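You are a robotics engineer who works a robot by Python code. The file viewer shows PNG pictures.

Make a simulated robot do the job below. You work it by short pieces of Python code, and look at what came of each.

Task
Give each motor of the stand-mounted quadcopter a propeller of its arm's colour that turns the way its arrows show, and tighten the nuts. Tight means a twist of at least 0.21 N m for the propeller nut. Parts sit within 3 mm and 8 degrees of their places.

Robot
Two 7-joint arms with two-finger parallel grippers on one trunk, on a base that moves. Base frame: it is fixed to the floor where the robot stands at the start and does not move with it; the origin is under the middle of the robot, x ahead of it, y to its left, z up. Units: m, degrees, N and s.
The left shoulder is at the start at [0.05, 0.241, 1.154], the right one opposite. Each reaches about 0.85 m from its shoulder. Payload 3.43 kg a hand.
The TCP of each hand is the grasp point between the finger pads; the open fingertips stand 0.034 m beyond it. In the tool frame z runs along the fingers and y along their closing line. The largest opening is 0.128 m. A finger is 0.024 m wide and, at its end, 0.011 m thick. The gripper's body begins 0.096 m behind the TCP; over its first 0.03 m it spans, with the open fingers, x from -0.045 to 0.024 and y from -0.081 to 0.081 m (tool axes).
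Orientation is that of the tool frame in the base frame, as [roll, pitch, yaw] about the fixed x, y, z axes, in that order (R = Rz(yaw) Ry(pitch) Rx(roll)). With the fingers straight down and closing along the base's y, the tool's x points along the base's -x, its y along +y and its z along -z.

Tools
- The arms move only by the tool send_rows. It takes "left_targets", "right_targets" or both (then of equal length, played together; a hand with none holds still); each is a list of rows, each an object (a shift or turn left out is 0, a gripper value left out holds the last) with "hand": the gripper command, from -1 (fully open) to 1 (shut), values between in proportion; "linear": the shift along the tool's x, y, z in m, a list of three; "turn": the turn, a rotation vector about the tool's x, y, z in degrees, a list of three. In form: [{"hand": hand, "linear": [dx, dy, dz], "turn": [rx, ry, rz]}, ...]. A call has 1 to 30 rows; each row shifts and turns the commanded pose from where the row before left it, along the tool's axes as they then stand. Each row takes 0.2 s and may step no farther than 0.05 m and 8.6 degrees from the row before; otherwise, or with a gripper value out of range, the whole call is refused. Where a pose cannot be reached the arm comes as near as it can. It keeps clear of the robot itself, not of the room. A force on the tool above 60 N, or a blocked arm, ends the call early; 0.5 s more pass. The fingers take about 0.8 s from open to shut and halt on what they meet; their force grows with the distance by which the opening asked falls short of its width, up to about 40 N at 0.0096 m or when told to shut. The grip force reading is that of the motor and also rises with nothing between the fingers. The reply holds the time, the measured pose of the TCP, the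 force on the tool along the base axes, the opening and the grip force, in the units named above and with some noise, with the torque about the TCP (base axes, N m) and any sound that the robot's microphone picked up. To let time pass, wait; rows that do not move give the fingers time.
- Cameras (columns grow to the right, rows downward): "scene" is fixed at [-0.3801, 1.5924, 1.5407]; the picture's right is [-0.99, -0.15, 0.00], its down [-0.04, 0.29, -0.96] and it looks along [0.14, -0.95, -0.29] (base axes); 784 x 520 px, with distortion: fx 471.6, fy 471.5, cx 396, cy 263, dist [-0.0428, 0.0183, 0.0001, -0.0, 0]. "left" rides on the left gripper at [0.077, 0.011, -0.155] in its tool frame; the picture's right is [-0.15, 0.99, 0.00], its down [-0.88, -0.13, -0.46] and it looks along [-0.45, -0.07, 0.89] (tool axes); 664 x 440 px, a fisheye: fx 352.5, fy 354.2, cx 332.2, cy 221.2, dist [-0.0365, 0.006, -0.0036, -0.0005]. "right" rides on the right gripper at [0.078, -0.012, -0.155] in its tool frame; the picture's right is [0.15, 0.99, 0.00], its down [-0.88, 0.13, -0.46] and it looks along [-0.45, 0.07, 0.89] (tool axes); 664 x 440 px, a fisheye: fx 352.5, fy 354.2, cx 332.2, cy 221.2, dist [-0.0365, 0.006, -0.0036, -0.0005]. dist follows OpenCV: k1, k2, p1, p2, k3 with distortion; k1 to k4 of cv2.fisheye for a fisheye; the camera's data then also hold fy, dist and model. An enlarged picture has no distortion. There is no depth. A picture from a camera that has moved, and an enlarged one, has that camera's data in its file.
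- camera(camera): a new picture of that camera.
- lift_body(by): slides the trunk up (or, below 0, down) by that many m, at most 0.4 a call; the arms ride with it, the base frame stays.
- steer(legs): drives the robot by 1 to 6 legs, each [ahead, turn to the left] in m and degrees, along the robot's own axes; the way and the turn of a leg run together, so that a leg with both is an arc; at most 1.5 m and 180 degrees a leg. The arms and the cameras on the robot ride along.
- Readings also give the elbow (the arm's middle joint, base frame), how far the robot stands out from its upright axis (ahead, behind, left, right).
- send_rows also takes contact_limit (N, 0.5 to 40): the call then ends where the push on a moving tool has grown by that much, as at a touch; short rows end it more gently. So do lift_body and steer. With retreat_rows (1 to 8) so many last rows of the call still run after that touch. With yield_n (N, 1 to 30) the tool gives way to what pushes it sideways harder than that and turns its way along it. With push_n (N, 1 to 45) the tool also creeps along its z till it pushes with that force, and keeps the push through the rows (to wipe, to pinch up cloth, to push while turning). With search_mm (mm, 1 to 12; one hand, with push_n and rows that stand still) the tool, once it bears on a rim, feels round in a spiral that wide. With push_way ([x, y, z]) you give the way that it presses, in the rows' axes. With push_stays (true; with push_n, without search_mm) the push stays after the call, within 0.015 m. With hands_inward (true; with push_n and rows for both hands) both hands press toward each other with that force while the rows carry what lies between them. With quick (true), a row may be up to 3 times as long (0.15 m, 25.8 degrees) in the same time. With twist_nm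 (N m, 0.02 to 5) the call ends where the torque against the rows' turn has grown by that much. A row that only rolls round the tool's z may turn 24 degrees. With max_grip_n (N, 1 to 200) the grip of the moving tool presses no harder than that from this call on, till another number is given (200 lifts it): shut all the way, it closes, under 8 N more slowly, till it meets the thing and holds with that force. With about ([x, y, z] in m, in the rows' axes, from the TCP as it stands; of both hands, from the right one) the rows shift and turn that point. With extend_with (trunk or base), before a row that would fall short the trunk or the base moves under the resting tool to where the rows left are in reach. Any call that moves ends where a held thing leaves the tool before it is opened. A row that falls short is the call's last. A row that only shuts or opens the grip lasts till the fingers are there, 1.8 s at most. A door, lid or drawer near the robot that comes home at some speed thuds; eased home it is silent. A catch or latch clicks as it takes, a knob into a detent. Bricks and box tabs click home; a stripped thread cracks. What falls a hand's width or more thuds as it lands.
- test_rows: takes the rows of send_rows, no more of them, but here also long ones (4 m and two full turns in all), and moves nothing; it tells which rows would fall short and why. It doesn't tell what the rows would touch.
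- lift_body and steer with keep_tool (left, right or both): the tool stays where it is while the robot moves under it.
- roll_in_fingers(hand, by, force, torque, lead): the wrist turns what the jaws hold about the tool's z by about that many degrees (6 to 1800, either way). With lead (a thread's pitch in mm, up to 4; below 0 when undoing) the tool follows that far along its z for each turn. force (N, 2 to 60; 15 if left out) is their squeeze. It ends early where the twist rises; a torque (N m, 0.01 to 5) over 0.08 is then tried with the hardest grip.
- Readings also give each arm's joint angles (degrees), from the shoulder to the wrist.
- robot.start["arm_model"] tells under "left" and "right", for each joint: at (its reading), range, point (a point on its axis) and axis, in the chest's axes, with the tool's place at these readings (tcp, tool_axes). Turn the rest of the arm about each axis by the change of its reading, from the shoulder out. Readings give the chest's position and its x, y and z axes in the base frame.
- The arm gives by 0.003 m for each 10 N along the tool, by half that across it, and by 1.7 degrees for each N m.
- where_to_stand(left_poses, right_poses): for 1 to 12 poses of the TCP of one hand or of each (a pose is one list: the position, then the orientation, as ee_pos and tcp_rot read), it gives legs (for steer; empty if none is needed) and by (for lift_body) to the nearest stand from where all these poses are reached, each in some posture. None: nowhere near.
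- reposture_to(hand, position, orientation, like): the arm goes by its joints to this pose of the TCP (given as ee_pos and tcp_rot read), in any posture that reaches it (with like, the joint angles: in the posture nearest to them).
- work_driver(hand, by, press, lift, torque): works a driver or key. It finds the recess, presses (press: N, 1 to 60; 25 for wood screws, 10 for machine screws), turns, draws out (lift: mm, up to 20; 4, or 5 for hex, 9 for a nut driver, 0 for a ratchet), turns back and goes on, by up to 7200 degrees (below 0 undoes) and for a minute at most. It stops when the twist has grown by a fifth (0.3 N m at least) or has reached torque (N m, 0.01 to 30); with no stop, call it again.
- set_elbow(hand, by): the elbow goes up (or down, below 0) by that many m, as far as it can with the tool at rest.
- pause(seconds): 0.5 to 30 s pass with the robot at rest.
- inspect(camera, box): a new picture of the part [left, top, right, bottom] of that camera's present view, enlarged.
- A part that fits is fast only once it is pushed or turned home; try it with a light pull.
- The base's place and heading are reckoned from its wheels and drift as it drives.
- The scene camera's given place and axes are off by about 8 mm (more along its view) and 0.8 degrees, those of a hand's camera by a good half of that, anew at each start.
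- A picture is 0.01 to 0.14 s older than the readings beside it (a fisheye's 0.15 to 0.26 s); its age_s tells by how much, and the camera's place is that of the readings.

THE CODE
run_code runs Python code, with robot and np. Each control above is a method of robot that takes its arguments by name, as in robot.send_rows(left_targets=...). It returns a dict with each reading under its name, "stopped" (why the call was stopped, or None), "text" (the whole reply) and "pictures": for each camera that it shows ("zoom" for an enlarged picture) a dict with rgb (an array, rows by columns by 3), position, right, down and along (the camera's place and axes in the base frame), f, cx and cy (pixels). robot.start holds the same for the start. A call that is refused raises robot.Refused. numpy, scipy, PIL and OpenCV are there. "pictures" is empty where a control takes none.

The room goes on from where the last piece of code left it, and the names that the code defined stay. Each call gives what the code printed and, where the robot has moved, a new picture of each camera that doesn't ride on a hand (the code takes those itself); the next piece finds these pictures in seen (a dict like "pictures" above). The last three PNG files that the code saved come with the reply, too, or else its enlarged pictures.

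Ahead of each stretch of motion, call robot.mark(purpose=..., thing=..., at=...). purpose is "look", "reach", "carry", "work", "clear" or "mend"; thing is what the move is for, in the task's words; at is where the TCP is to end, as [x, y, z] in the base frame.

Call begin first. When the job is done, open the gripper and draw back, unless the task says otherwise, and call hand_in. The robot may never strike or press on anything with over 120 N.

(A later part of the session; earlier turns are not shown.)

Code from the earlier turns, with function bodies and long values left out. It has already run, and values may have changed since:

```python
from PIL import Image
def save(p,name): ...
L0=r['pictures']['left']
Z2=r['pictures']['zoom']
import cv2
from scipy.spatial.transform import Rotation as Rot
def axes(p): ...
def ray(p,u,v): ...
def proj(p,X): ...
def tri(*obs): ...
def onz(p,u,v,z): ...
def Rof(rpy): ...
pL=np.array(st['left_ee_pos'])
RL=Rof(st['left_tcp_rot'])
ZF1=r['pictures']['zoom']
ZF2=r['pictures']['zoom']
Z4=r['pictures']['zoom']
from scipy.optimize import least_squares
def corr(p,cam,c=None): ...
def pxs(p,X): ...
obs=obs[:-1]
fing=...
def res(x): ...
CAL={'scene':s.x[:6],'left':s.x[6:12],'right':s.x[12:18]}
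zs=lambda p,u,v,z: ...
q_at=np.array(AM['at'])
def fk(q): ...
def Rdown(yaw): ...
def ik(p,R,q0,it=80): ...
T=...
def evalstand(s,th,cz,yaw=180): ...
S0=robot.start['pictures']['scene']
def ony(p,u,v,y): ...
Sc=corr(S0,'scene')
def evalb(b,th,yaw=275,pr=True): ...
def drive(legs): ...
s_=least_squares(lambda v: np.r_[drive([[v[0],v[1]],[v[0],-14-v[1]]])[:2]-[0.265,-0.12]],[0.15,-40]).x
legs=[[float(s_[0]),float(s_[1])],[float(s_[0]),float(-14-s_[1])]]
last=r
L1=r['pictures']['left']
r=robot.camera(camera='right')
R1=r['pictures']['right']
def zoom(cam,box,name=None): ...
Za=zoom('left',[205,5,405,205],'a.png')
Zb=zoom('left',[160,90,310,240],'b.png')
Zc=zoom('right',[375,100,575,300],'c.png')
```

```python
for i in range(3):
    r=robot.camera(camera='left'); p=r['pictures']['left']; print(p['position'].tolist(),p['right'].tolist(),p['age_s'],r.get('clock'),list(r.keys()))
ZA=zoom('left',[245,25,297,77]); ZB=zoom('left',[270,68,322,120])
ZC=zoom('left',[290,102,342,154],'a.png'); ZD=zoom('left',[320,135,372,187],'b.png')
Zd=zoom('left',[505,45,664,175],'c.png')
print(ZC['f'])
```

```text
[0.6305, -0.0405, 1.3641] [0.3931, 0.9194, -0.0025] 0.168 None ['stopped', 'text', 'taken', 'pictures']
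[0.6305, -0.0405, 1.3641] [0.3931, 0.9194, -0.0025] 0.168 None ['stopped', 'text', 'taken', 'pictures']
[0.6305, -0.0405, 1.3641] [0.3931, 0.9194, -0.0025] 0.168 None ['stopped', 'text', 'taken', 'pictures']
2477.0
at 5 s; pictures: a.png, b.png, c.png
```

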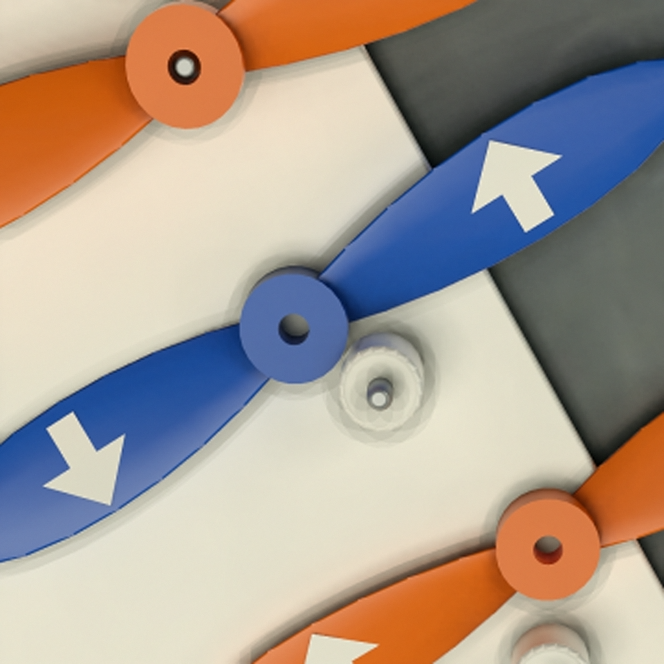

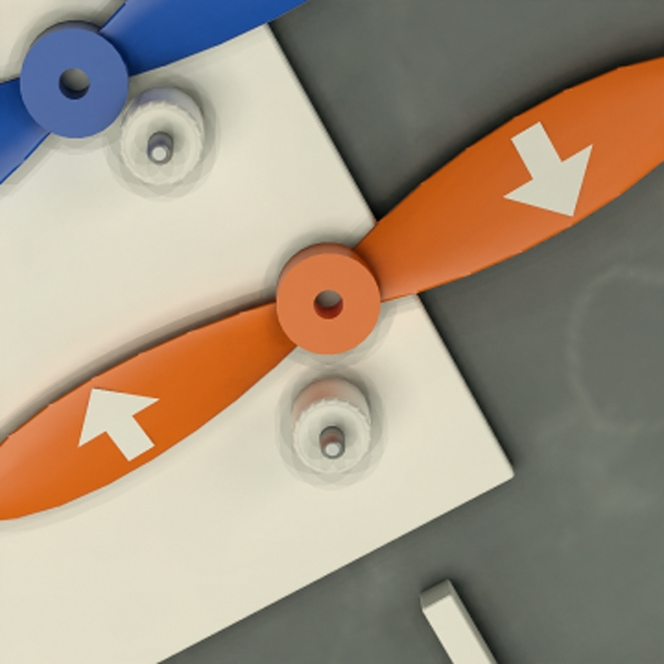

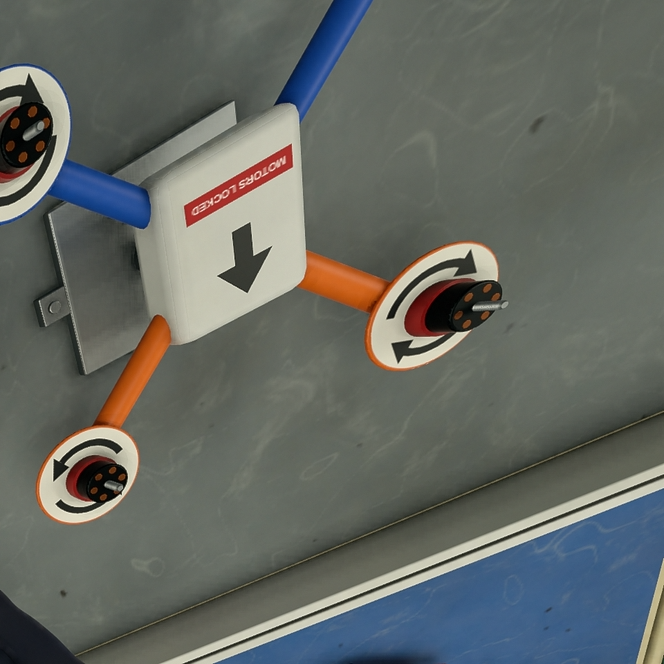

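```python
OBS=[(n,cam,p,u,v,1.5,'pre' if cam!='scene' else 'sc') for n,cam,p,u,v in obs]
def add(p,cam,d,sig=1.2):
    for n,(u,v) in d.items(): OBS.append((n,cam,p,u,v,sig,'post' if cam!='scene' else 'sc'))
add(Za,'left',dict(A=(243,211),B=(325,352),Atip=(407,66),Atip2=(99,339),Btip=(505,266),Btip2=(163,432),Ctip=(522,352),Ctip2=(226,540),Dtip=(616,442),Dtip2=(323,615),corner2=(267,120)))
add(ZC,'left',dict(C=(293,329),pegC=(379,399)),2); add(ZD,'left',dict(D=(328,304),pegD=(332,449)),2)
add(Zb,'left',dict(corner=(57,81),corner4=(484,640),stud1=(162,112),nut1=(189,145),stud2=(284,277),nut2=(346,261),stud3=(393,426),nut3=(525,459),nut4=(530,545),stud4=(492,560)))
add(Zc,'right',dict(corner=(24,188),corner2=(417,97),corner4=(90,578),A=(384,171),B=(381,299),C=(349,376),D=(387,460),pegC=(378,408),Atip=(576,105),Atip2=(199,229),Btip=(556,274),Btip2=(206,317),Ctip=(513,334),Dtip=(542,422),stud1=(84,228),nut1=(92,254),stud2=(100,343),nut2=(146,346),stud3=(114,445),nut4=(157,535),stud4=(126,536)))
add(Zd,'left',dict(M1=(43,125),M3=(120,488),M4=(505,304)))
add(Z2,'scene',dict(M3=(348,107),M4=(104,250)),1.5)
add(Z4,'scene',dict(D=(126,313),pegD=(83,277),nut3=(262,225),nut4=(210,210),stud2=(516,208),stud3=(374,205),stud4=(232,202),corner4=(193,193),Ctip2=(367,238),Dtip2=(216,251)),1.5)
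FING=[(p,pL+RL@[a,b,0.034],u,v) for p,(a,b),u,v in fing]
from scipy.sparse import lil_matrix
PTS={};DR=np.zeros(3);STN={}
def skey(p): return tuple(np.round(p['position'],4))
def ba(verbose=True,sp=0.0003,sr=0.06):
    global CAL,PTS,DR,STN
    names=sorted(n for n in set(o[0] for o in OBS) if len(set(skey(o[2]) for o in OBS if o[0]==n))>1)
    O=[o for o in OBS if o[0] in names]
    sts=sorted(set(skey(o[2]) for o in O if o[1]!='scene'))
    X0=np.array([PTS[n] if n in PTS else tri(*[(corr(o[2],o[1]),o[3],o[4]) for o in O if o[0]==n])[0] for n in names])
    ni=np.array([names.index(o[0]) for o in O]); ci=np.array([('scene','left','right').index(o[1]) for o in O])
    si=np.array([sts.index(skey(o[2])) if o[1]!='scene' else len(sts) for o in O]); pre=np.array([o[6]!='post' for o in O])
    A=np.array([axes(o[2]) for o in O]);C=np.array([o[2]['position'] for o in O]);F=np.array([o[2]['f'] for o in O])
    UV=np.array([[o[3]-o[2]['cx'],o[4]-o[2]['cy']] for o in O]);SG=np.array([o[5] for o in O])
    ns=len(sts)
    def rp(x):
        cs=x[:18].reshape(3,6);d=x[18:21];S=np.r_[x[21:21+6*ns].reshape(-1,6),np.zeros((1,6))];P=x[21+6*ns:].reshape(-1,3)[ni]
        P=np.where(pre[:,None],Rot.from_euler('z',d[2]).apply(P)+[d[0],d[1],0],P)
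        c=cs[ci]+S[si]
        Y=np.einsum('nij,nj->ni',A,P-C)-c[:,3:]
        Y=Rot.from_rotvec(c[:,:3]).apply(Y)
        return Y[:,:2]/Y[:,2:]*F[:,None]-UV,cs,d,S[:-1]
    def res(x):
        e,cs,d,S=rp(x); r=[(e/SG[:,None]).ravel()]
        for p,X,u,v in FING: r.append((pxs(corr(p,'left',cs[1]),X)-[u,v])/12)
        for i,s in enumerate((1,.55,.55)): r+=[cs[i,:3]/np.radians(0.6*s),cs[i,3:]/(0.007*s)]
        r+=[d/[0.01,0.01,0.02],(S[:,:3]/np.radians(sr)).ravel(),(S[:,3:]/sp).ravel()]
        return np.concatenate(r)
    x0=np.r_[CAL['scene'],CAL['left'],CAL['right'],DR,np.concatenate([STN.get(k,np.zeros(6)) for k in sts]),X0.ravel()]
    s=least_squares(res,x0,x_scale=1e-3,loss='soft_l1',f_scale=2)
    CAL={'scene':s.x[:6],'left':s.x[6:12],'right':s.x[12:18]};DR=s.x[18:21]
    STN=dict(zip(sts,s.x[21:21+6*ns].reshape(-1,6)));PTS=dict(zip(names,s.x[21+6*ns:].reshape(-1,3)))
    sd=np.sqrt(np.diag(np.linalg.inv(s.jac.T@s.jac)))
    global SD; SD=dict(zip(names,sd[21+6*ns:].reshape(-1,3)*1000))
    e=rp(s.x)[0]
    print('cost',round(s.cost,1),'n',len(O),'left',np.degrees(CAL['left'][:3]),CAL['left'][3:]*1000,'sd',np.degrees(sd[6:9]),sd[9:12]*1000,'drift',DR)
    for o,ee in zip(O,e):
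        if np.linalg.norm(ee)>2.5*o[5]: print('  outlier',o[0],o[1],o[3:5],ee)
    if verbose:
        for n in names:
            if verbose is True or n in verbose: print(n,PTS[n],np.round(SD[n],1))
ba()
```

```text
cost 26.4 n 95 left [0.2581 0.0159 0.1782] [ 0.9346 -2.6118  0.1008] sd [0.1979 0.2051 0.1804] [0.9269 0.8528 1.3623] drift [-0.0006  0.003   0.0105]
A [ 0.5882 -0.1208  0.8484] [1.6 1.4 2.8]
Atip [ 0.5654 -0.023   0.8447] [1.6 1.4 2.7]
Atip2 [ 0.6102 -0.2182  0.8449] [1.7 1.5 2.9]
B [ 0.6626 -0.112   0.8489] [1.6 1.3 2.8]
Btip [ 0.6609 -0.0116  0.845 ] [1.6 1.3 2.7]
Btip2 [ 0.6646 -0.2114  0.8449] [1.7 1.5 3.1]
C [ 0.7195 -0.1158  0.8326] [1.7 1.3 2.9]
Ctip [ 0.7048 -0.0169  0.8307] [1.7 1.3 2.9]
Ctip2 [ 0.7344 -0.2149  0.8282] [1.9 1.7 3.1]
D [ 0.7845 -0.084   0.8334] [1.8 1.3 2.9]
Dtip [0.7702 0.0152 0.829 ] [1.8 1.3 2.9]
Dtip2 [ 0.7989 -0.183   0.8285] [2.1 1.8 3.1]
M1 [0.5961 0.1873 0.9441] [1.6 1.6 2.4]
M2 [0.5652 0.4347 0.9444] [2.3 2.6 2.5]
M3 [0.8438 0.2165 0.9435] [2.  1.9 2.8]
M4 [0.8137 0.464  0.9437] [2.3 2.7 2.9]
corner [ 0.5814 -0.3121  0.8234] [1.8 1.8 3.1]
corner2 [ 0.5557 -0.0951  0.8228] [1.7 1.4 2.8]
corner4 [ 0.8683 -0.278   0.8232] [2.3 1.8 3.2]
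nut1 [ 0.6219 -0.2751  0.8318] [1.8 1.7 3. ]
nut2 [ 0.6852 -0.2422  0.8307] [1.8 1.6 3.2]
nut3 [ 0.7906 -0.2146  0.8318] [2.  1.6 3.1]
nut4 [ 0.8293 -0.232   0.8314] [2.1 1.6 3.1]
pegC [ 0.7368 -0.103   0.8467] [1.7 1.3 2.8]
pegD [ 0.8116 -0.0944  0.846 ] [1.9 1.3 3. ]
stud1 [ 0.6071 -0.279   0.8286] [1.8 1.7 3. ]
stud2 [ 0.6811 -0.27    0.8286] [1.8 1.7 3. ]
stud3 [ 0.7555 -0.2614  0.8287] [1.9 1.7 3.1]
stud4 [ 0.8301 -0.2527  0.8285] [2.1 1.7 3.1]
at 5 s; pictures: none, as the robot has not moved
```

```python
from scipy.interpolate import PchipInterpolator
from scipy.spatial.transform import Slerp
def hv(w): return float(np.clip(1-2*w/0.128,-1,1))
CMD={'p':np.array(last['left_ee_pos']),'R':Rof(last['left_tcp_rot']),'w':0.128}
LOG=[]
def yawof(R): return np.degrees(np.arctan2(R[1,0],R[0,0]))%360
def mkrows(p,R,poses,ws=None):
    rows=[]
    for i,(p2,R2) in enumerate(poses):
        row={'linear':(R.T@(p2-p)).tolist(),'turn':Rot.from_matrix(R.T@R2).as_rotvec(degrees=True).tolist()}
        if ws is not None and ws[i] is not None: row['hand']=hv(ws[i])
        rows.append(row);p,R=p2,R2
    return rows
def plan(way,yaw=None,w=None,step=0.035,dstep=7.5,nmin=2,wspan=(0,0.8),yspan=(0,1)):
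    P=np.array([CMD['p']]+[np.array(x,float) for x in way]); d=np.r_[0,np.cumsum(np.maximum(np.linalg.norm(np.diff(P,axis=0),axis=1),1e-6))]
    f=PchipInterpolator(d/d[-1],P); R0=CMD['R']; y0=yawof(R0); y1=y0 if yaw is None else yaw
    tilt=Rot.from_matrix(Rdown(y0).T@R0).as_rotvec()
    for n in range(nmin,31):
        t=np.arange(1,n+1)/n; s=0.55*t+0.45*(3*t**2-2*t**3)
        sy=np.clip((s-yspan[0])/(yspan[1]-yspan[0]),0,1)
        poses=[(f(a),Rdown(y0+(y1-y0)*b)@Rot.from_rotvec(tilt*(1-a)).as_matrix()) for a,b in zip(s,sy)]
        ws=None if w is None else [None if a<=wspan[0] else CMD['w']+(w-CMD['w'])*min(1,(a-wspan[0])/(wspan[1]-wspan[0])) for a in t]
        rows=mkrows(CMD['p'],R0,poses,ws)
        if max(np.linalg.norm(r['linear']) for r in rows)<=step and max(np.linalg.norm(r['turn']) for r in rows)<=dstep: return rows,poses[-1]
    raise Exception('too long')
def brief(r):
    print('t',r['clock'],'pos',r['left_ee_pos'],'rot',r['left_tcp_rot'],'F',r['left_wrist_force'],'T',r['left_wrist_torque'],'open',r['left_opening'],'grip',r['left_grip_force'],'stopped',r['stopped'])
def after(r,end=None,w=None):
    global last; last=r
    if w is not None: CMD['w']=w
    if end is not None and not r['stopped']: CMD['p'],CMD['R']=end
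    else: CMD['p'],CMD['R']=np.array(r['left_ee_pos']),Rof(r['left_tcp_rot'])
    LOG.append((dict(CMD),r)); brief(r)
def go(way,yaw=None,w=None,kw={},**k):
    rows,end=plan(way,yaw,w,**k); r=robot.send_rows(left_targets=rows,**kw); after(r,end,w); return r
def bladeyaw(n):
    d=PTS[n+'tip2']-PTS[n+'tip']; return np.degrees(np.arctan2(d[1],d[0]))%360
yA=bladeyaw('A'); tgt=[PTS['A'][0],PTS['A'][1],0.97]
rows,end=plan([tgt],yA,0.046)
n=len(rows); RR=Rof(last['right_tcp_rot']); t=np.minimum(1,np.arange(n+1)/10); s=3*t**2-2*t**3
rr=[{'linear':(RR.T@np.array([-0.06,-0.15,-0.03])*ds).tolist()} for ds in np.diff(s)]
print(n,yA,robot.test_rows(left_targets=rows,right_targets=rr)['text'])
```

```text
20 282.913654869938 every row is in reach
at 5 s; pictures: scene
```

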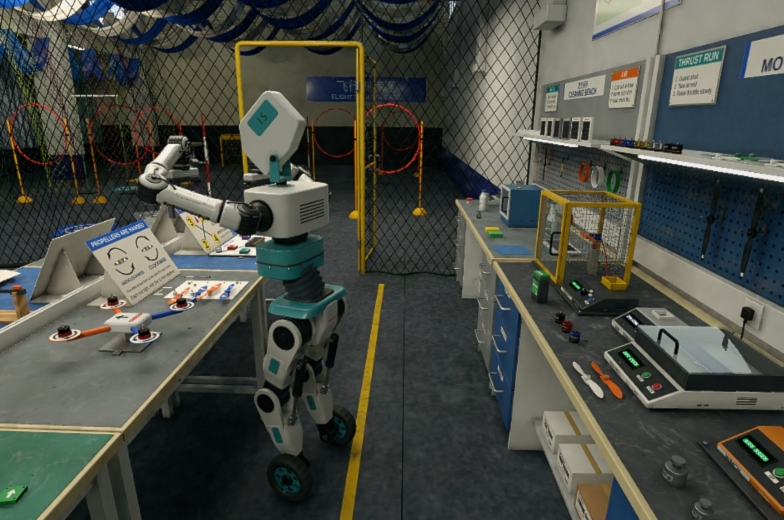

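```python
robot.mark(purpose='reach',thing='blue clockwise propeller',at=[float(PTS['A'][0]),float(PTS['A'][1]),0.873])
r=robot.send_rows(left_targets=rows,right_targets=rr); after(r,end,0.046); print(r['text'])
CAMS=[]
def shot(name='a.png'):
    p=robot.camera(camera='left')['pictures']['left']
    if name: save(p,name)
    CAMS.append((p,dict(CMD),last)); return p
L2=shot()
Rr=Rof(last['left_tcp_rot']); print(Rr.T@(L2['position']-last['left_ee_pos']), CMD['R'].T@(L2['position']-CMD['p']), CMD['p'])
for n in PTS: print(n,np.round(proj(corr(L2,'left'),PTS[n])),end='; ')
```

```text
t 9.7 pos [0.5858, -0.1213, 0.9695] rot [179.8, -0.2, -77.1] F [-0.8, 0.4, -1.0] T [-0.01, -0.01, -0.01] open 0.0458 grip 0.1 stopped None
clock: 9.7
left_ee_pos: [0.5858, -0.1213, 0.9695]
left_tcp_rot: [179.8, -0.2, -77.1]
left_wrist_force: [-0.8, 0.4, -1.0]
left_wrist_torque: [-0.01, -0.01, -0.01]
left_opening: 0.0458
left_grip_force: 0.1
left_joint angles: [116.0, 26.8, -114.5, 128.5, -78.3, 66.6, 31.9]
left_elbow: [0.6571, 0.1462, 1.3197]
right_ee_pos: [0.477, -0.5323, 1.136]
right_tcp_rot: [-179.9, 0.0, 165.1]
right_wrist_force: [0.0, -0.3, -0.7]
right_wrist_torque: [0.0, -0.02, 0.03]
right_opening: 0.128
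right_grip_force: 0.0
right_joint angles: [112.1, 77.4, -77.7, 123.8, -65.5, 114.6, -127.7]
right_elbow: [0.2539, -0.6789, 1.2416]
left joints allow a turn about the tool's z of: [200.0, -170.0]
right joints allow a turn about the tool's z of: [300.0, -40.0]
trunk travel left (down, up): [-0.375, 0.026]
robot x, y, heading: [0.2609, -0.1261, -14.8]
stands out: [0.378, 0.28, 0.431, 0.604]
chest position: [0.2654, -0.1267, 1.2042]
chest axes: [[0.9668, -0.2556, 0.0], [0.2556, 0.9668, 0.0], [0.0, 0.0, 1.0]]
[ 0.079   0.0119 -0.1555] [ 0.0784  0.0139 -0.1553] [ 0.5882 -0.1208  0.97  ]
A [328. 156.]; Atip [345. 257.]; Atip2 [310.  34.]; B [239. 161.]; Btip [245. 260.]; Btip2 [240.  41.]; C [184. 149.]; Ctip [207. 244.]; Ctip2 [171.  42.]; D [130. 180.]; Dtip [157. 262.]; Dtip2 [113.  81.]; M1 [301. 452.]; M2 [318. 506.]; M3 [120. 425.]; M4 [184. 490.]; corner [355. -62.]; corner2 [362. 178.]; corner4 [70.  2.]; nut1 [302. -30.]; nut2 [223.   8.]; nut3 [118.  49.]; nut4 [89. 37.]; pegC [163. 167.]; pegD [102. 174.]; stud1 [321. -33.]; stud2 [231. -22.]; stud3 [153.  -4.]; stud4 [91. 17.];
at 10 s; pictures: scene, a.png
```

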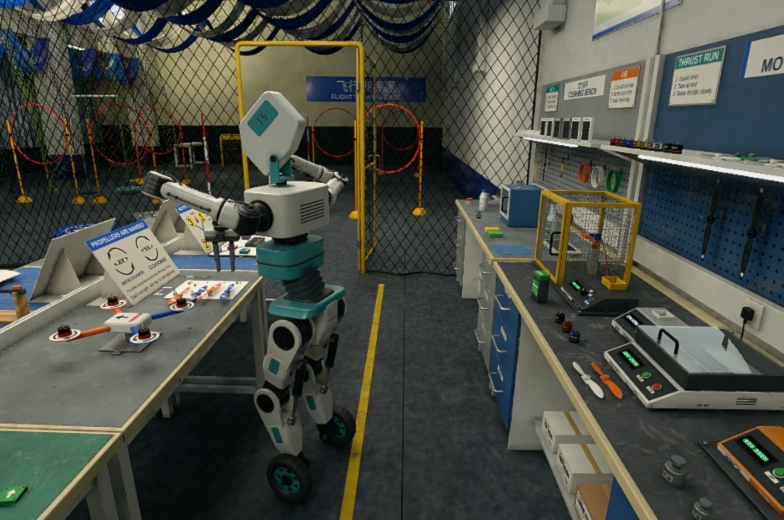

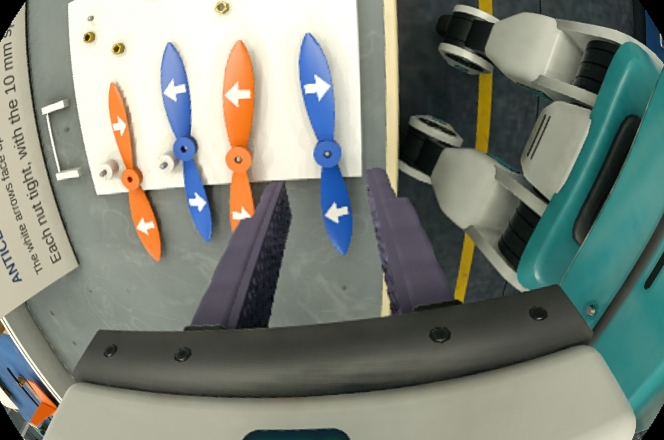

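```python
from scipy.ndimage import map_coordinates, gaussian_filter
def zat(X,half=26,cam='left',ref=None):
    ref=ref or CAMS[-1][0]; u,v=proj(corr(ref,cam),X); W,H=(784,520) if cam=='scene' else (664,440)
    u=np.clip(u,half,W-half);v=np.clip(v,half,H-half)
    return zoom(cam,[u-half,v-half,u+half,v+half])
def pxv(p,X):
    c=(np.asarray(X)-p['position'])@axes(p).T; return np.stack([p['f']*c[...,0]/c[...,2]+p['cx'],p['f']*c[...,1]/c[...,2]+p['cy']],-1)
def cor(p,cam='left'):
    c=CAL[cam]+(STN.get(skey(p),0) if cam!='scene' else 0); return corr(p,cam,c)
def samp(z,uv,sm=1.0):
    im=np.asarray(z['rgb'],float)
    return np.stack([map_coordinates(gaussian_filter(im[...,k],sm),[uv[...,1],uv[...,0]],order=1,mode='nearest') for k in range(3)],-1)
def rect(z,X,half=0.016,N=320,cam='left',ex=(0,-1,0),ey=(-1,0,0)):
    g=np.linspace(-half,half,N);G=np.asarray(X)+g[None,:,None]*np.array(ex)+g[:,None,None]*np.array(ey)
    return samp(z,pxv(cor(z,cam),G),0.5).astype(np.uint8)
def circ(z,X,rads,srch=0.003,cam='left',arc=(0,360),ex=(1,0,0),ey=(0,1,0)):
    q=cor(z,cam);ex=np.array(ex,float);ey=np.array(ey,float)
    N=int(2*(max(rads)+srch+0.001)/0.00005)|1;h=(N-1)/2*0.00005;g=np.linspace(-h,h,N)
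    im=samp(z,pxv(q,np.asarray(X)+g[None,:,None]*ex+g[:,None,None]*ey),0.7)
    im=np.log(im+15)
    gx=np.stack([gaussian_filter(im[...,k],2.5,order=(0,1)) for k in range(3)],-1);gy=np.stack([gaussian_filter(im[...,k],2.5,order=(1,0)) for k in range(3)],-1)
    a=np.radians(np.arange(arc[0],arc[1],4));ca,sa=np.cos(a),np.sin(a);c0=(N-1)//2;m=int(srch/0.00005)
    S=np.zeros((2*m+1,2*m+1))
    for r_ in rads:
        for c_,s_ in zip(ca,sa):
            i=int(round(c0+r_/0.00005*s_));j=int(round(c0+r_/0.00005*c_))
            S+=np.sqrt(np.linalg.norm(gx[i-m:i+m+1,j-m:j+m+1]*c_+gy[i-m:i+m+1,j-m:j+m+1]*s_,axis=-1))
    S=gaussian_filter(S,1);i,j=np.unravel_index(S.argmax(),S.shape)
    Y=np.asarray(X)+(j-m)*0.00005*ex+(i-m)*0.00005*ey
    return Y,pxv(q,Y),S.max()/len(a)/len(rads)
def tile(z,X,rads,half=0.016,txt='',cam='left',N=320):
    im=np.ascontiguousarray(rect(z,X,half,N,cam));k=(N-1)/2/half
    for r_ in rads:
        for a in range(0,360,30): cv2.ellipse(im,(int((N-1)/2*16),)*2,(int(r_*k*16),)*2,0,a,a+12,(0,255,0),1,cv2.LINE_AA,4)
    cv2.drawMarker(im,(N//2,N//2),(255,0,255),cv2.MARKER_CROSS,8);cv2.putText(im,txt,(4,16),0,0.5,(255,0,255),1)
    return im
def mont(ims,name,c=3):
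    ims=list(ims)
    while len(ims)%c: ims.append(np.zeros_like(ims[0]))
    Image.fromarray(np.vstack([np.hstack(ims[i:i+c]) for i in range(0,len(ims),c)])).save(name)
Zs={n:zat(PTS[n],30) for n in ('A','B','C','D','nut2','nut3','nut4')}
for R_ in (0.0115,0.012,0.0125): print(R_,circ(Zs['A'],PTS['A'],[R_]),circ(ZA,PTS['A'],[R_]))
for R_ in (0.003,0.00325,0.0035): print(R_,circ(Zs['C'],PTS['C'],[R_]),circ(ZC,PTS['C'],[R_]))
ims=[]
for n in 'ABCD':
    Y,uv,sc=circ(Zs[n],PTS[n],[0.012,0.00325]);print(n,(Y-PTS[n])*1000,uv);ims.append(tile(Zs[n],Y,[0.012,0.00325],txt=n))
for n in ('nut2','nut3','nut4'):
    Y,uv,sc=circ(Zs[n],PTS[n],[0.0032]);print(n,(Y-PTS[n])*1000,uv);ims.append(tile(Zs[n],Y,[0.0032,0.005],0.01,txt=n))
for n,z in (('A',ZA),('C',ZC)):
    Y,uv,sc=circ(z,PTS[n],[0.012,0.00325]);print(n,(Y-PTS[n])*1000,uv);ims.append(tile(z,Y,[0.012,0.00325],txt=n))
mont(ims,'a.png')
Zt=zoom('left',[255,130,405,250],'b.png')
```

```text
0.0115 (array([ 0.5889, -0.1217,  0.8484]), array([329.7854, 326.0571]), np.float64(0.3127187156554246)) (array([ 0.5881, -0.1208,  0.8484]), array([333.0157, 352.5523]), np.float64(0.24689516856872026))
0.012 (array([ 0.5884, -0.1222,  0.8484]), array([334.4902, 322.1232]), np.float64(0.20318969069112364)) (array([ 0.5887, -0.1209,  0.8484]), array([334.2092, 356.4844]), np.float64(0.17315225650375798))
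0.0125 (array([ 0.5881, -0.1225,  0.8484]), array([337.7877, 319.3659]), np.float64(0.18657625876507883)) (array([ 0.5891, -0.1215,  0.8484]), array([332.4618, 359.7921]), np.float64(0.1500829305909214))
0.003 (array([ 0.7204, -0.1156,  0.8326]), array([348.757 , 349.6636]), np.float64(0.3140417353464959)) (array([ 0.7195, -0.1158,  0.8326]), array([292.923 , 329.5002]), np.float64(0.2571431785248675))
0.00325 (array([ 0.7202, -0.1157,  0.8326]), array([350.4078, 349.3814]), np.float64(0.3944745451676067)) (array([ 0.7194, -0.1156,  0.8326]), array([293.371 , 328.7776]), np.float64(0.2704348118674619))
0.0035 (array([ 0.72  , -0.1157,  0.8326]), array([352.0588, 349.0991]), np.float64(0.24170673571831183)) (array([ 0.7193, -0.1155,  0.8326]), array([293.8191, 328.0548]), np.float64(0.2129743598596727))
A [ 0.75 -0.85  0.  ] [329.3153 326.4502]
B [ 0.55 -0.4   0.  ] [336.9196 335.1588]
C [0.65 0.1  0.  ] [350.4078 349.3814]
D [ 0.2  -0.15  0.  ] [360.1239 344.944 ]
nut2 [ 2.05 -0.65  0.  ] [309.8148 127.9615]
nut3 [ 2.7  -0.05  0.  ] [360.1908 369.376 ]
nut4 [2.9 0.  0. ] [373.52   379.4025]
A [-0.15 -0.2   0.  ] [332.2926 352.9136]
C [-0.25  0.3   0.  ] [293.8191 328.0548]
at 10 s; pictures: a.png, b.png
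```

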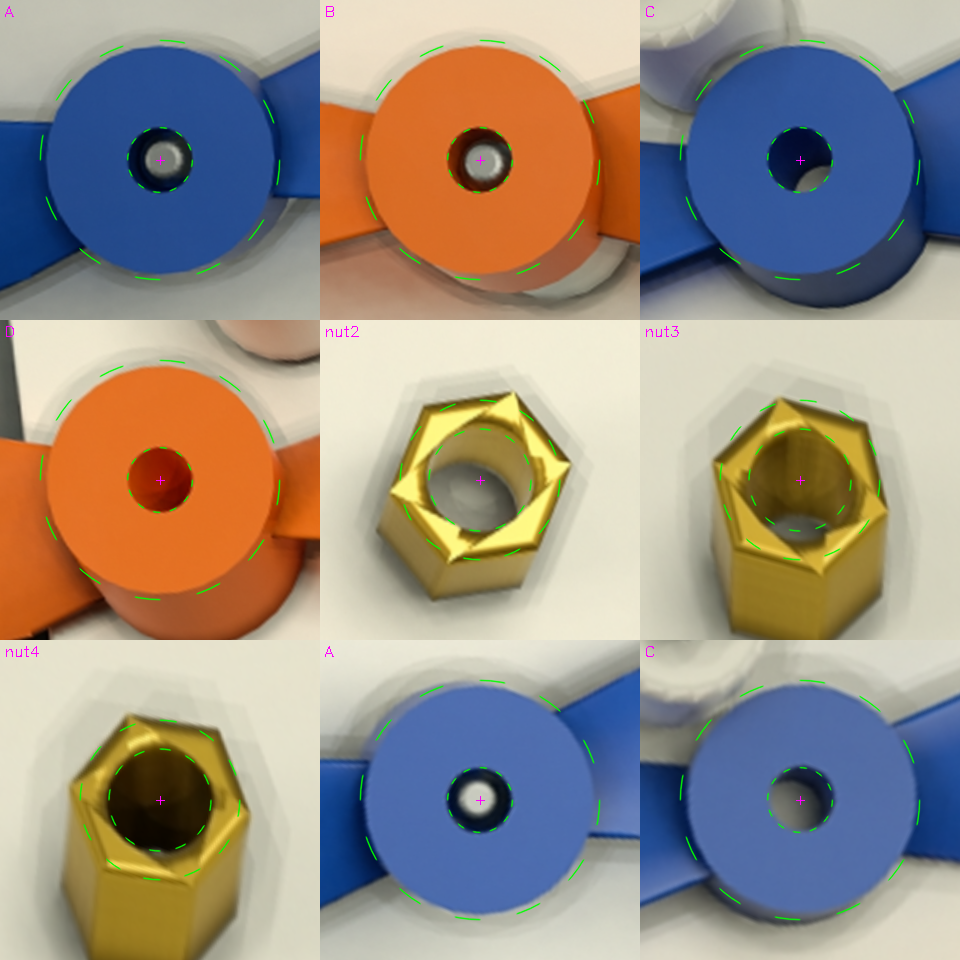

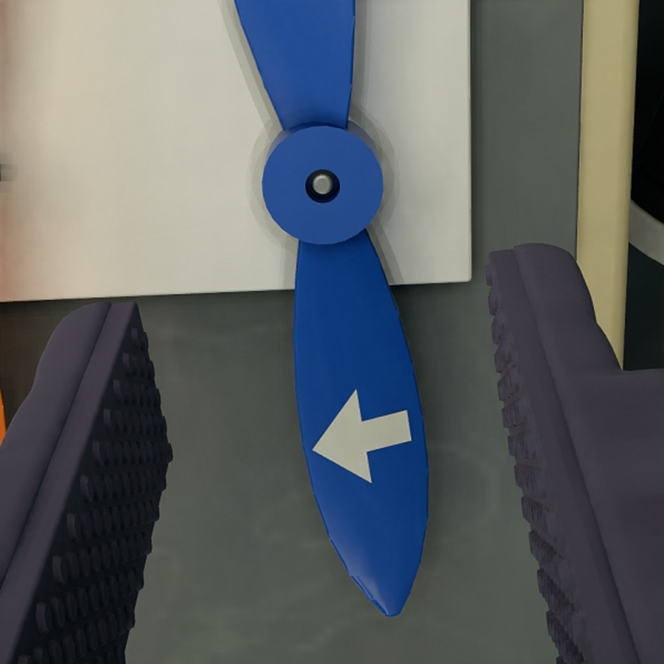

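```python
HUB=[0.0115,0.00325]
for n in 'ABCD':
    Y,uv,sc=circ(Zs[n],PTS[n],HUB); add(Zs[n],'left',{n:uv},1.5)
for n in ('nut2','nut3','nut4'):
    Y,uv,sc=circ(Zs[n],PTS[n],[0.0032]); add(Zs[n],'left',{n:uv},3)
add(Zt,'left',dict(Atip=(392,614),corner2=(471,281)),2.5)
SAMP=[]
for i in range(4):
    r=robot.pause(seconds=0.5); p=robot.camera(camera='left')['pictures']['left']; SAMP.append((r,p))
    Rr=Rof(r['left_tcp_rot']); print(r['left_ee_pos'],r['left_tcp_rot'],p['position'],p['right'],p['along'],'|',Rr.T@(p['position']-r['left_ee_pos']),r['left_wrist_force'],r['left_wrist_torque'],r['chest position'],r['left_joint angles'])
print(L2['position'],L2['right'],L2['along'])
ba(['A','B','C','D','M1','nut1','corner2'])
```

```text
[0.586, -0.1211, 0.9699] [179.9, -0.2, -77.2] [ 0.5922 -0.2001  1.1257] [-0.9971 -0.0752  0.0007] [-0.0345  0.4504 -0.8922] | [ 0.079   0.0117 -0.1555] [-0.2, 0.0, 0.2] [0.0, 0.02, -0.01] [0.2654, -0.1266, 1.2042] [116.0, 26.9, -114.4, 128.5, -78.3, 66.6, 31.8]
[0.5861, -0.1212, 0.9699] [179.9, -0.2, -77.2] [ 0.5923 -0.2001  1.1257] [-0.9971 -0.0751  0.0006] [-0.0344  0.4504 -0.8922] | [ 0.0789  0.0117 -0.1555] [0.1, 0.2, 0.1] [0.0, 0.02, 0.02] [0.2654, -0.1266, 1.2042] [116.0, 26.9, -114.4, 128.5, -78.3, 66.7, 31.7]
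[0.5861, -0.1212, 0.9699] [179.9, -0.2, -77.3] [ 0.5922 -0.2001  1.1257] [-0.9971 -0.0751  0.0006] [-0.0344  0.4504 -0.8922] | [ 0.0789  0.0117 -0.1555] [-2.0, -0.3, -0.1] [-0.02, -0.01, 0.02] [0.2654, -0.1266, 1.2042] [116.0, 26.9, -114.4, 128.5, -78.3, 66.7, 31.7]
[0.586, -0.1212, 0.9699] [179.9, -0.2, -77.3] [ 0.5922 -0.2001  1.1257] [-0.9972 -0.075   0.0006] [-0.0344  0.4505 -0.8922] | [ 0.0789  0.0116 -0.1555] [0.0, 0.4, 0.1] [0.0, -0.02, 0.0] [0.2654, -0.1266, 1.2042] [116.0, 26.9, -114.4, 128.5, -78.3, 66.7, 31.7]
[ 0.5922 -0.2003  1.1253] [-0.997  -0.0771  0.0008] [-0.0355  0.451  -0.8918]
cost 34.6 n 104 left [0.4896 0.0081 0.1441] [ 0.8214 -3.474  -0.5677] sd [0.1177 0.1416 0.1587] [0.7846 0.6976 1.2111] drift [-0.0001  0.0048  0.0084]
A [ 0.589  -0.1214  0.849 ] [0.5 0.6 1.7]
B [ 0.6632 -0.1125  0.8498] [0.6 0.6 1.7]
C [ 0.72   -0.116   0.8338] [0.7 0.6 1.8]
D [ 0.7848 -0.0843  0.8342] [0.8 0.7 1.8]
M1 [0.5964 0.1868 0.9442] [1.2 1.1 1.6]
corner2 [ 0.5563 -0.0957  0.8234] [0.6 0.7 1.8]
nut1 [ 0.6228 -0.2755  0.8328] [0.8 0.7 2. ]
at 12 s; pictures: scene
```

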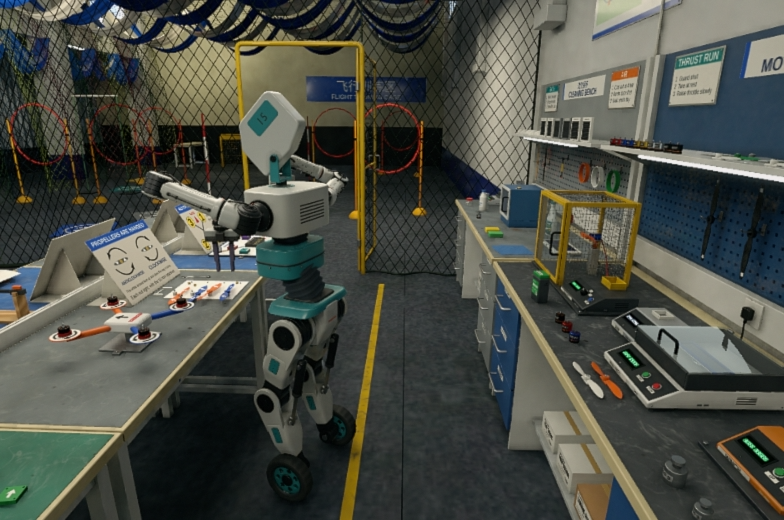

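```python
def cam_in_tool(p,r):
    Rr=Rof(r['left_tcp_rot']); return Rr.T@(p['position']-r['left_ee_pos']), axes(p)@Rr
r1=LOG[0][1]
rd=[(L0,robot.start),(L1,{'left_ee_pos':[0.7037,-0.072,1.2094],'left_tcp_rot':[180.0,0.1,165.2]}),(L2,r1),(SAMP[-1][1],SAMP[-1][0])]
ct=[cam_in_tool(p,r) for p,r in rd]
Am=Rot.from_matrix([c[1] for c in ct[:3]]).mean().as_matrix()
for c in ct: print(c[0],Rot.from_matrix(Am.T@c[1]).as_rotvec(degrees=True))
print(Am)
CT=np.mean([c[0] for c in ct[:3]],0)
def toolof(p):
    R=axes(p).T@Am; R=Rot.from_matrix(R).as_matrix(); return np.array(p['position'])-R@CT,R
for z,w in ((ZF1,.064),(ZF2,-.064),(Zt,.023),(Zt,-.023)):
    pt,Rt=toolof(z); print(w,[np.round(pxv(corr(z,'left'),pt+Rt@[a,w,0.034]),1) for a in (0.012,-0.012)])
print(toolof(L2),CMD)
```

```text
[ 0.0763  0.0122 -0.1545] [0.2015 0.0697 0.0382]
[ 0.0785  0.0118 -0.1548] [-0.1058 -0.1046  0.0459]
[ 0.079   0.0119 -0.1555] [-0.0957  0.0349 -0.0841]
[ 0.0789  0.0116 -0.1555] [ 0.001  -0.0076 -0.005 ]
[[-0.146   0.9893  0.0006]
 [-0.8809 -0.1297 -0.4552]
 [-0.4503 -0.067   0.8904]]
0.064 [array([212.2, 195.5]), array([212.7, 470.4])]
-0.064 [array([443.8, 139.7]), array([525. , 393.2])]
0.023 [array([492.7, 262.3]), array([509.5, 424.3])]
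-0.023 [array([151.2, 309. ]), array([185.5, 466.2])]
(array([ 0.5864, -0.1222,  0.9701]), array([[ 0.2218, -0.9751, -0.0011],
       [-0.9751, -0.2218, -0.0032],
       [ 0.0029,  0.0018, -1.    ]])) {'p': array([ 0.5882, -0.1208,  0.97  ]), 'R': array([[ 0.2235, -0.9747, -0.    ],
       [-0.9747, -0.2235, -0.    ],
       [ 0.    ,  0.    , -1.    ]]), 'w': 0.046}
at 12 s; pictures: none, as the robot has not moved
```

```python
CT=np.array([0.0773,0.0114,-0.155])
def fo(z,a,w,u,v):
    pt,Rt=toolof(z); return (z,pt+Rt@[a,w,0.034],u,v)
FING=[fo(p,a,b,u,v) for p,(a,b),u,v in fing]*3+[fo(Zt,.012,.0235,490,252),fo(Zt,.012,-.0235,136,304),fo(Zt,-.012,-.0235,168,455)]*4
ba(['A','B','M1','nut1','corner2'])
for z,X,u,v in FING[8:15]: print(pxv(corr(z,'left'),X)-[u,v])
def sync(p=None):
    p=p or CAMS[-1][0]; pt,Rt=toolof(p); CMD['p']=pt; 
    print('tool by camera',pt,'yaw',round(yawof(Rt),2),'tilt',np.degrees(Rt[:2,2]))
sync(SAMP[-1][1])
```

```text
cost 41.8 n 104 left [0.269  0.2371 0.1916] [ 3.2864 -2.1388  0.6003] sd [0.1044 0.1348 0.1396] [0.6011 0.4739 0.7985] drift [-0.0003  0.0049  0.0088]
A [ 0.5881 -0.1211  0.8492] [0.5 0.6 1.5]
B [ 0.6621 -0.1121  0.8498] [0.5 0.6 1.5]
M1 [0.5963 0.1871 0.9437] [1.1 1.2 1.4]
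corner2 [ 0.5555 -0.0955  0.8236] [0.6 0.7 1.6]
nut1 [ 0.6218 -0.2751  0.8333] [0.7 0.7 1.8]
[-1.8479 -1.0098]
[-0.2279 10.4631]
[ 4.9657 -2.8503]
[9.4753 3.4211]
[-1.4393 -0.9373]
[ 1.4392 -4.7939]
[4.7478 3.1124]
tool by camera [ 0.5862 -0.1228  0.9704] yaw 282.69 tilt [-0.0529 -0.2247]
at 12 s; pictures: none, as the robot has not moved
```

```python
r=go([[PTS['A'][0],PTS['A'][1],0.875]],w=0.036,step=0.025)
p=shot(); sync()
z=zat(PTS['A'],50); save(z,'b.png')
Y,uv,sc=circ(z,PTS['A'],HUB); print((Y-PTS['A'])*1000,sc)
pt,Rt=toolof(p); print('hub in tool',Rt.T@(Y-pt))
```

```text
t 13.2 pos [0.5875, -0.1206, 0.8748] rot [179.8, -0.1, -76.9] F [-0.4, 0.0, 0.7] T [0.0, -0.01, -0.01] open 0.0356 grip 0.0 stopped None
tool by camera [ 0.5879 -0.1181  0.8745] yaw 283.08 tilt [-0.1822  0.0303]
[-0.95  3.    0.  ] 0.3118534770246176
hub in tool [-0.0002  0.0007  0.0253]
at 13 s; pictures: scene, a.png, b.png
```

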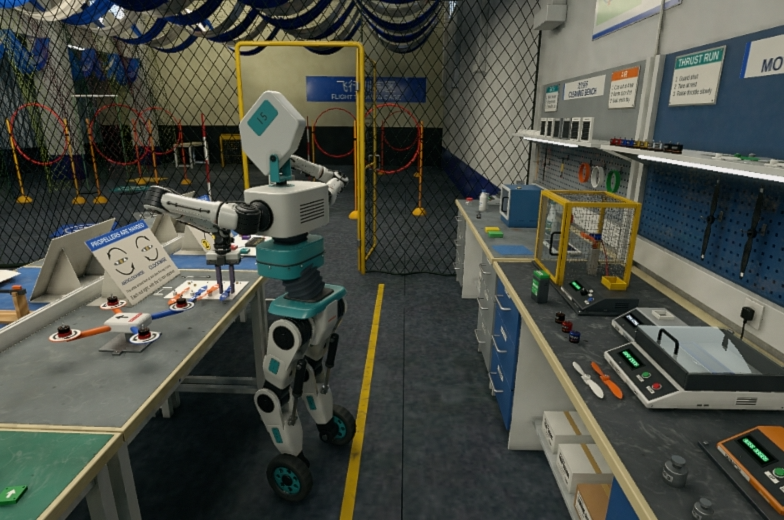

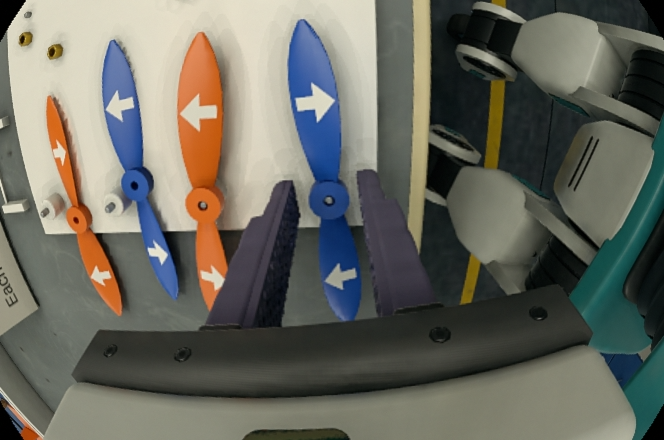

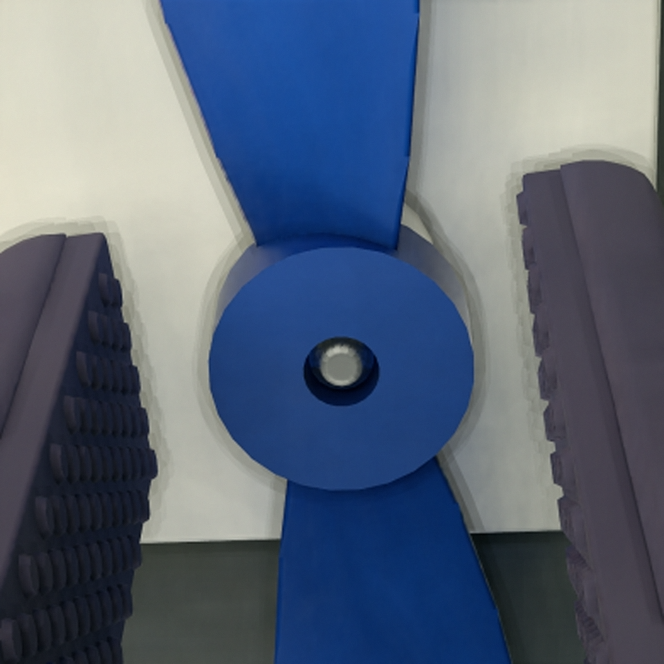

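```python
for n,rd_ in (('A',HUB),('B',HUB),('C',HUB),('D',HUB),('nut3',[0.0032]),('nut4',[0.0032])):
    z=zat(PTS[n],30); Y,uv,sc=circ(z,PTS[n],rd_,srch=0.005); print(n,(Y-PTS[n])*1000,round(sc,2)); add(z,'left',{n:uv},1.5 if len(n)==1 else 3)
CMD['p']=np.array([0.5884,-0.1210,0.875])
r=robot.send_rows(left_targets=[{'hand':1.0,'linear':[0,0.0005,0]}],max_grip_n=35); after(r,(CMD['p']+CMD['R']@[0,0.0005,0],CMD['R']),0.0)
p=shot(); z=zoom('left',[280,150,380,250],'b.png')
M=PTS['M1']
way=[CMD['p']+[0,0,0.025],[0.592,-0.06,0.985],[0.605,0.06,1.03],[M[0]+0.02,M[1],1.03]]
rows,end=plan(way); print(len(rows),robot.test_rows(left_targets=rows)['text'])
```

```text
A [-1.   3.2  0. ] 0.37
B [-1.05  2.8   0.  ] 0.35
C [-1.15  2.65  0.  ] 0.4
D [-1.    2.25  0.  ] 0.35
nut3 [-2.6  2.4  0. ] 0.35
nut4 [-2.25  2.3   0.  ] 0.38
t 14.2 pos [0.59, -0.12, 0.8757] rot [179.9, -0.1, -76.9] F [-0.2, 0.3, 0.0] T [-0.01, -0.01, -0.02] open 0.0199 grip 31.2 stopped None
15 every row is in reach
at 14 s; pictures: scene, a.png, b.png
```

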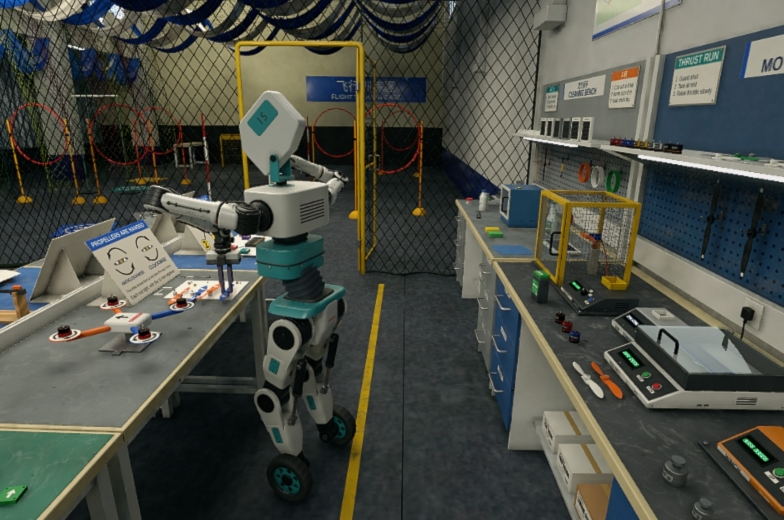

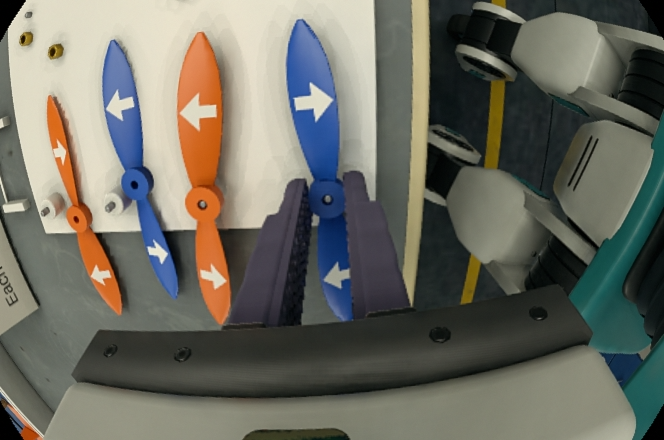

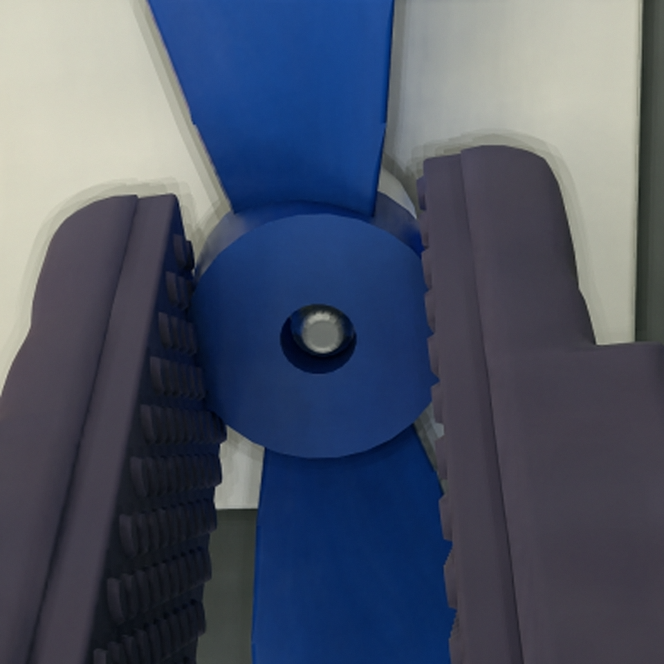

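```python
robot.mark(purpose='carry',thing='blue clockwise propeller',at=[float(M[0]),float(M[1]),0.962])
r=robot.send_rows(left_targets=rows); after(r,end); print(r['left_joint angles'])
p=shot(); print(toolof(p)[0],CMD['p'])
z=zoom('left',[270,110,420,260],'b.png'); Zm=z
print(pxv(cor(z),M))
```

```text
t 17.7 pos [0.6163, 0.1906, 1.0309] rot [179.8, -0.1, -76.9] F [0.7, -0.5, -0.7] T [0.03, 0.0, -0.02] open 0.0199 grip 30.9 stopped None
[132.6, 102.2, -113.1, 135.5, -82.1, 109.0, -25.6]
[0.6174 0.19   1.0313] [0.6163 0.1871 1.03  ]
[385.2743 254.07  ]
at 18 s; pictures: scene, a.png, b.png
```

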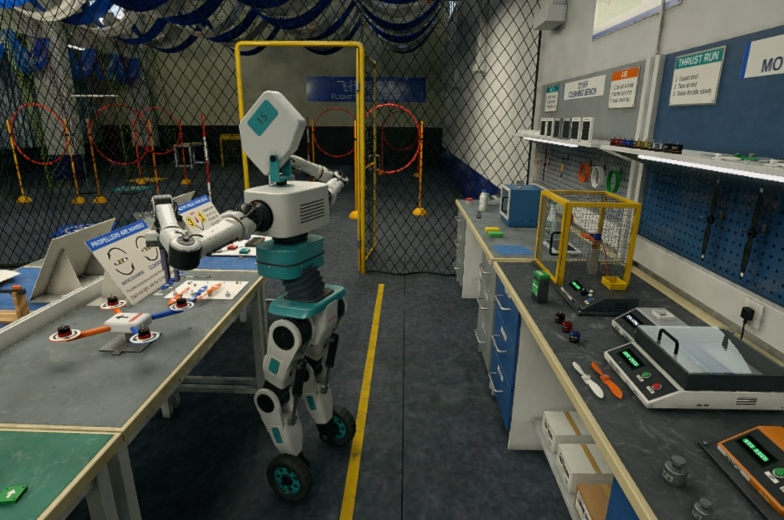

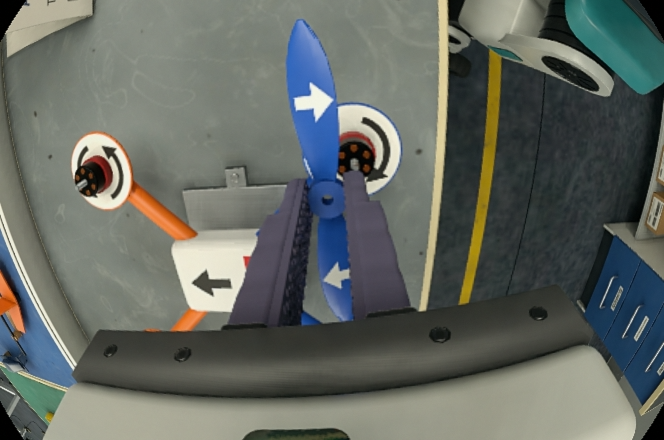

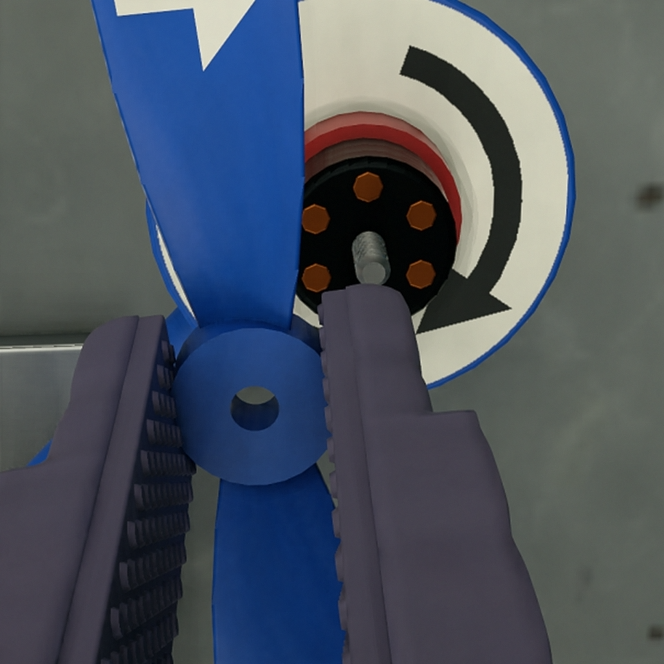

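```python
OVR={}
def setovr(p,pos,R,r):
    Rm=Rot.from_matrix([toolof(p)[1],Rof(r['left_tcp_rot']),R]).mean().as_matrix()
    OVR[skey(p)]=(np.array(pos)+Rm@CT,Am@Rm.T)
def fixp(p):
    if not p.get('fixed') and skey(p) in OVR:
        pos,A=OVR[skey(p)]; p['position']=pos.copy(); p['right'],p['down'],p['along']=A; p['fixed']=True
    return p
RA=Rdown(yA)
setovr(L2,[0.5865,-0.1227,0.9704],RA,r1); setovr(SAMP[-1][1],[0.5865,-0.1227,0.9706],RA,r1)
setovr(CAMS[1][0],[0.5884,-0.1210,0.875],RA,CAMS[1][2])
setovr(CAMS[3][0],CMD['p'],RA,last)
setovr(L1,[0.7025,-0.0728,1.2096],Rdown(165.2),rd[1][1])
for o in OBS:
    if o[1]=='left': fixp(o[2])
for c in CAMS: fixp(c[0])
for z in (Zm,Zt,ZA,ZB,Zd): fixp(z)
FING=[fo(p,a,b,u,v) for p,(a,b),u,v in fing]*3+[fo(Zt,.012,.0235,490,252),fo(Zt,.012,-.0235,136,304),fo(Zt,-.012,-.0235,168,455)]*4
def zoom(cam,box,name=None):
    z=robot.inspect(camera=cam,box=[int(round(b)) for b in box])['pictures']['zoom']
    if name: save(z,name)
    return fixp(z) if cam=='left' else z
def shot(name='a.png',trust=True):
    p=robot.camera(camera='left')['pictures']['left']
    if name: save(p,name)
    print('cam-cmd',np.round((toolof(p)[0]-CMD['p'])*1000,1),'read-cmd',np.round((last['left_ee_pos']-CMD['p'])*1000,1))
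    if trust: setovr(p,CMD['p'],CMD['R'],last); fixp(p)
    CAMS.append((p,dict(CMD),last)); return p
STN={}
Zm1=zat(PTS['M1']-[0,0,0.008],26); save(Zm1,'a.png'); Zm3=zat(PTS['M3']-[0,0,0.008],26); save(Zm3,'b.png')
Zs1=zoom('scene',[150,282,210,322],'c.png')
```

```text
at 18 s; pictures: a.png, b.png, c.png
```

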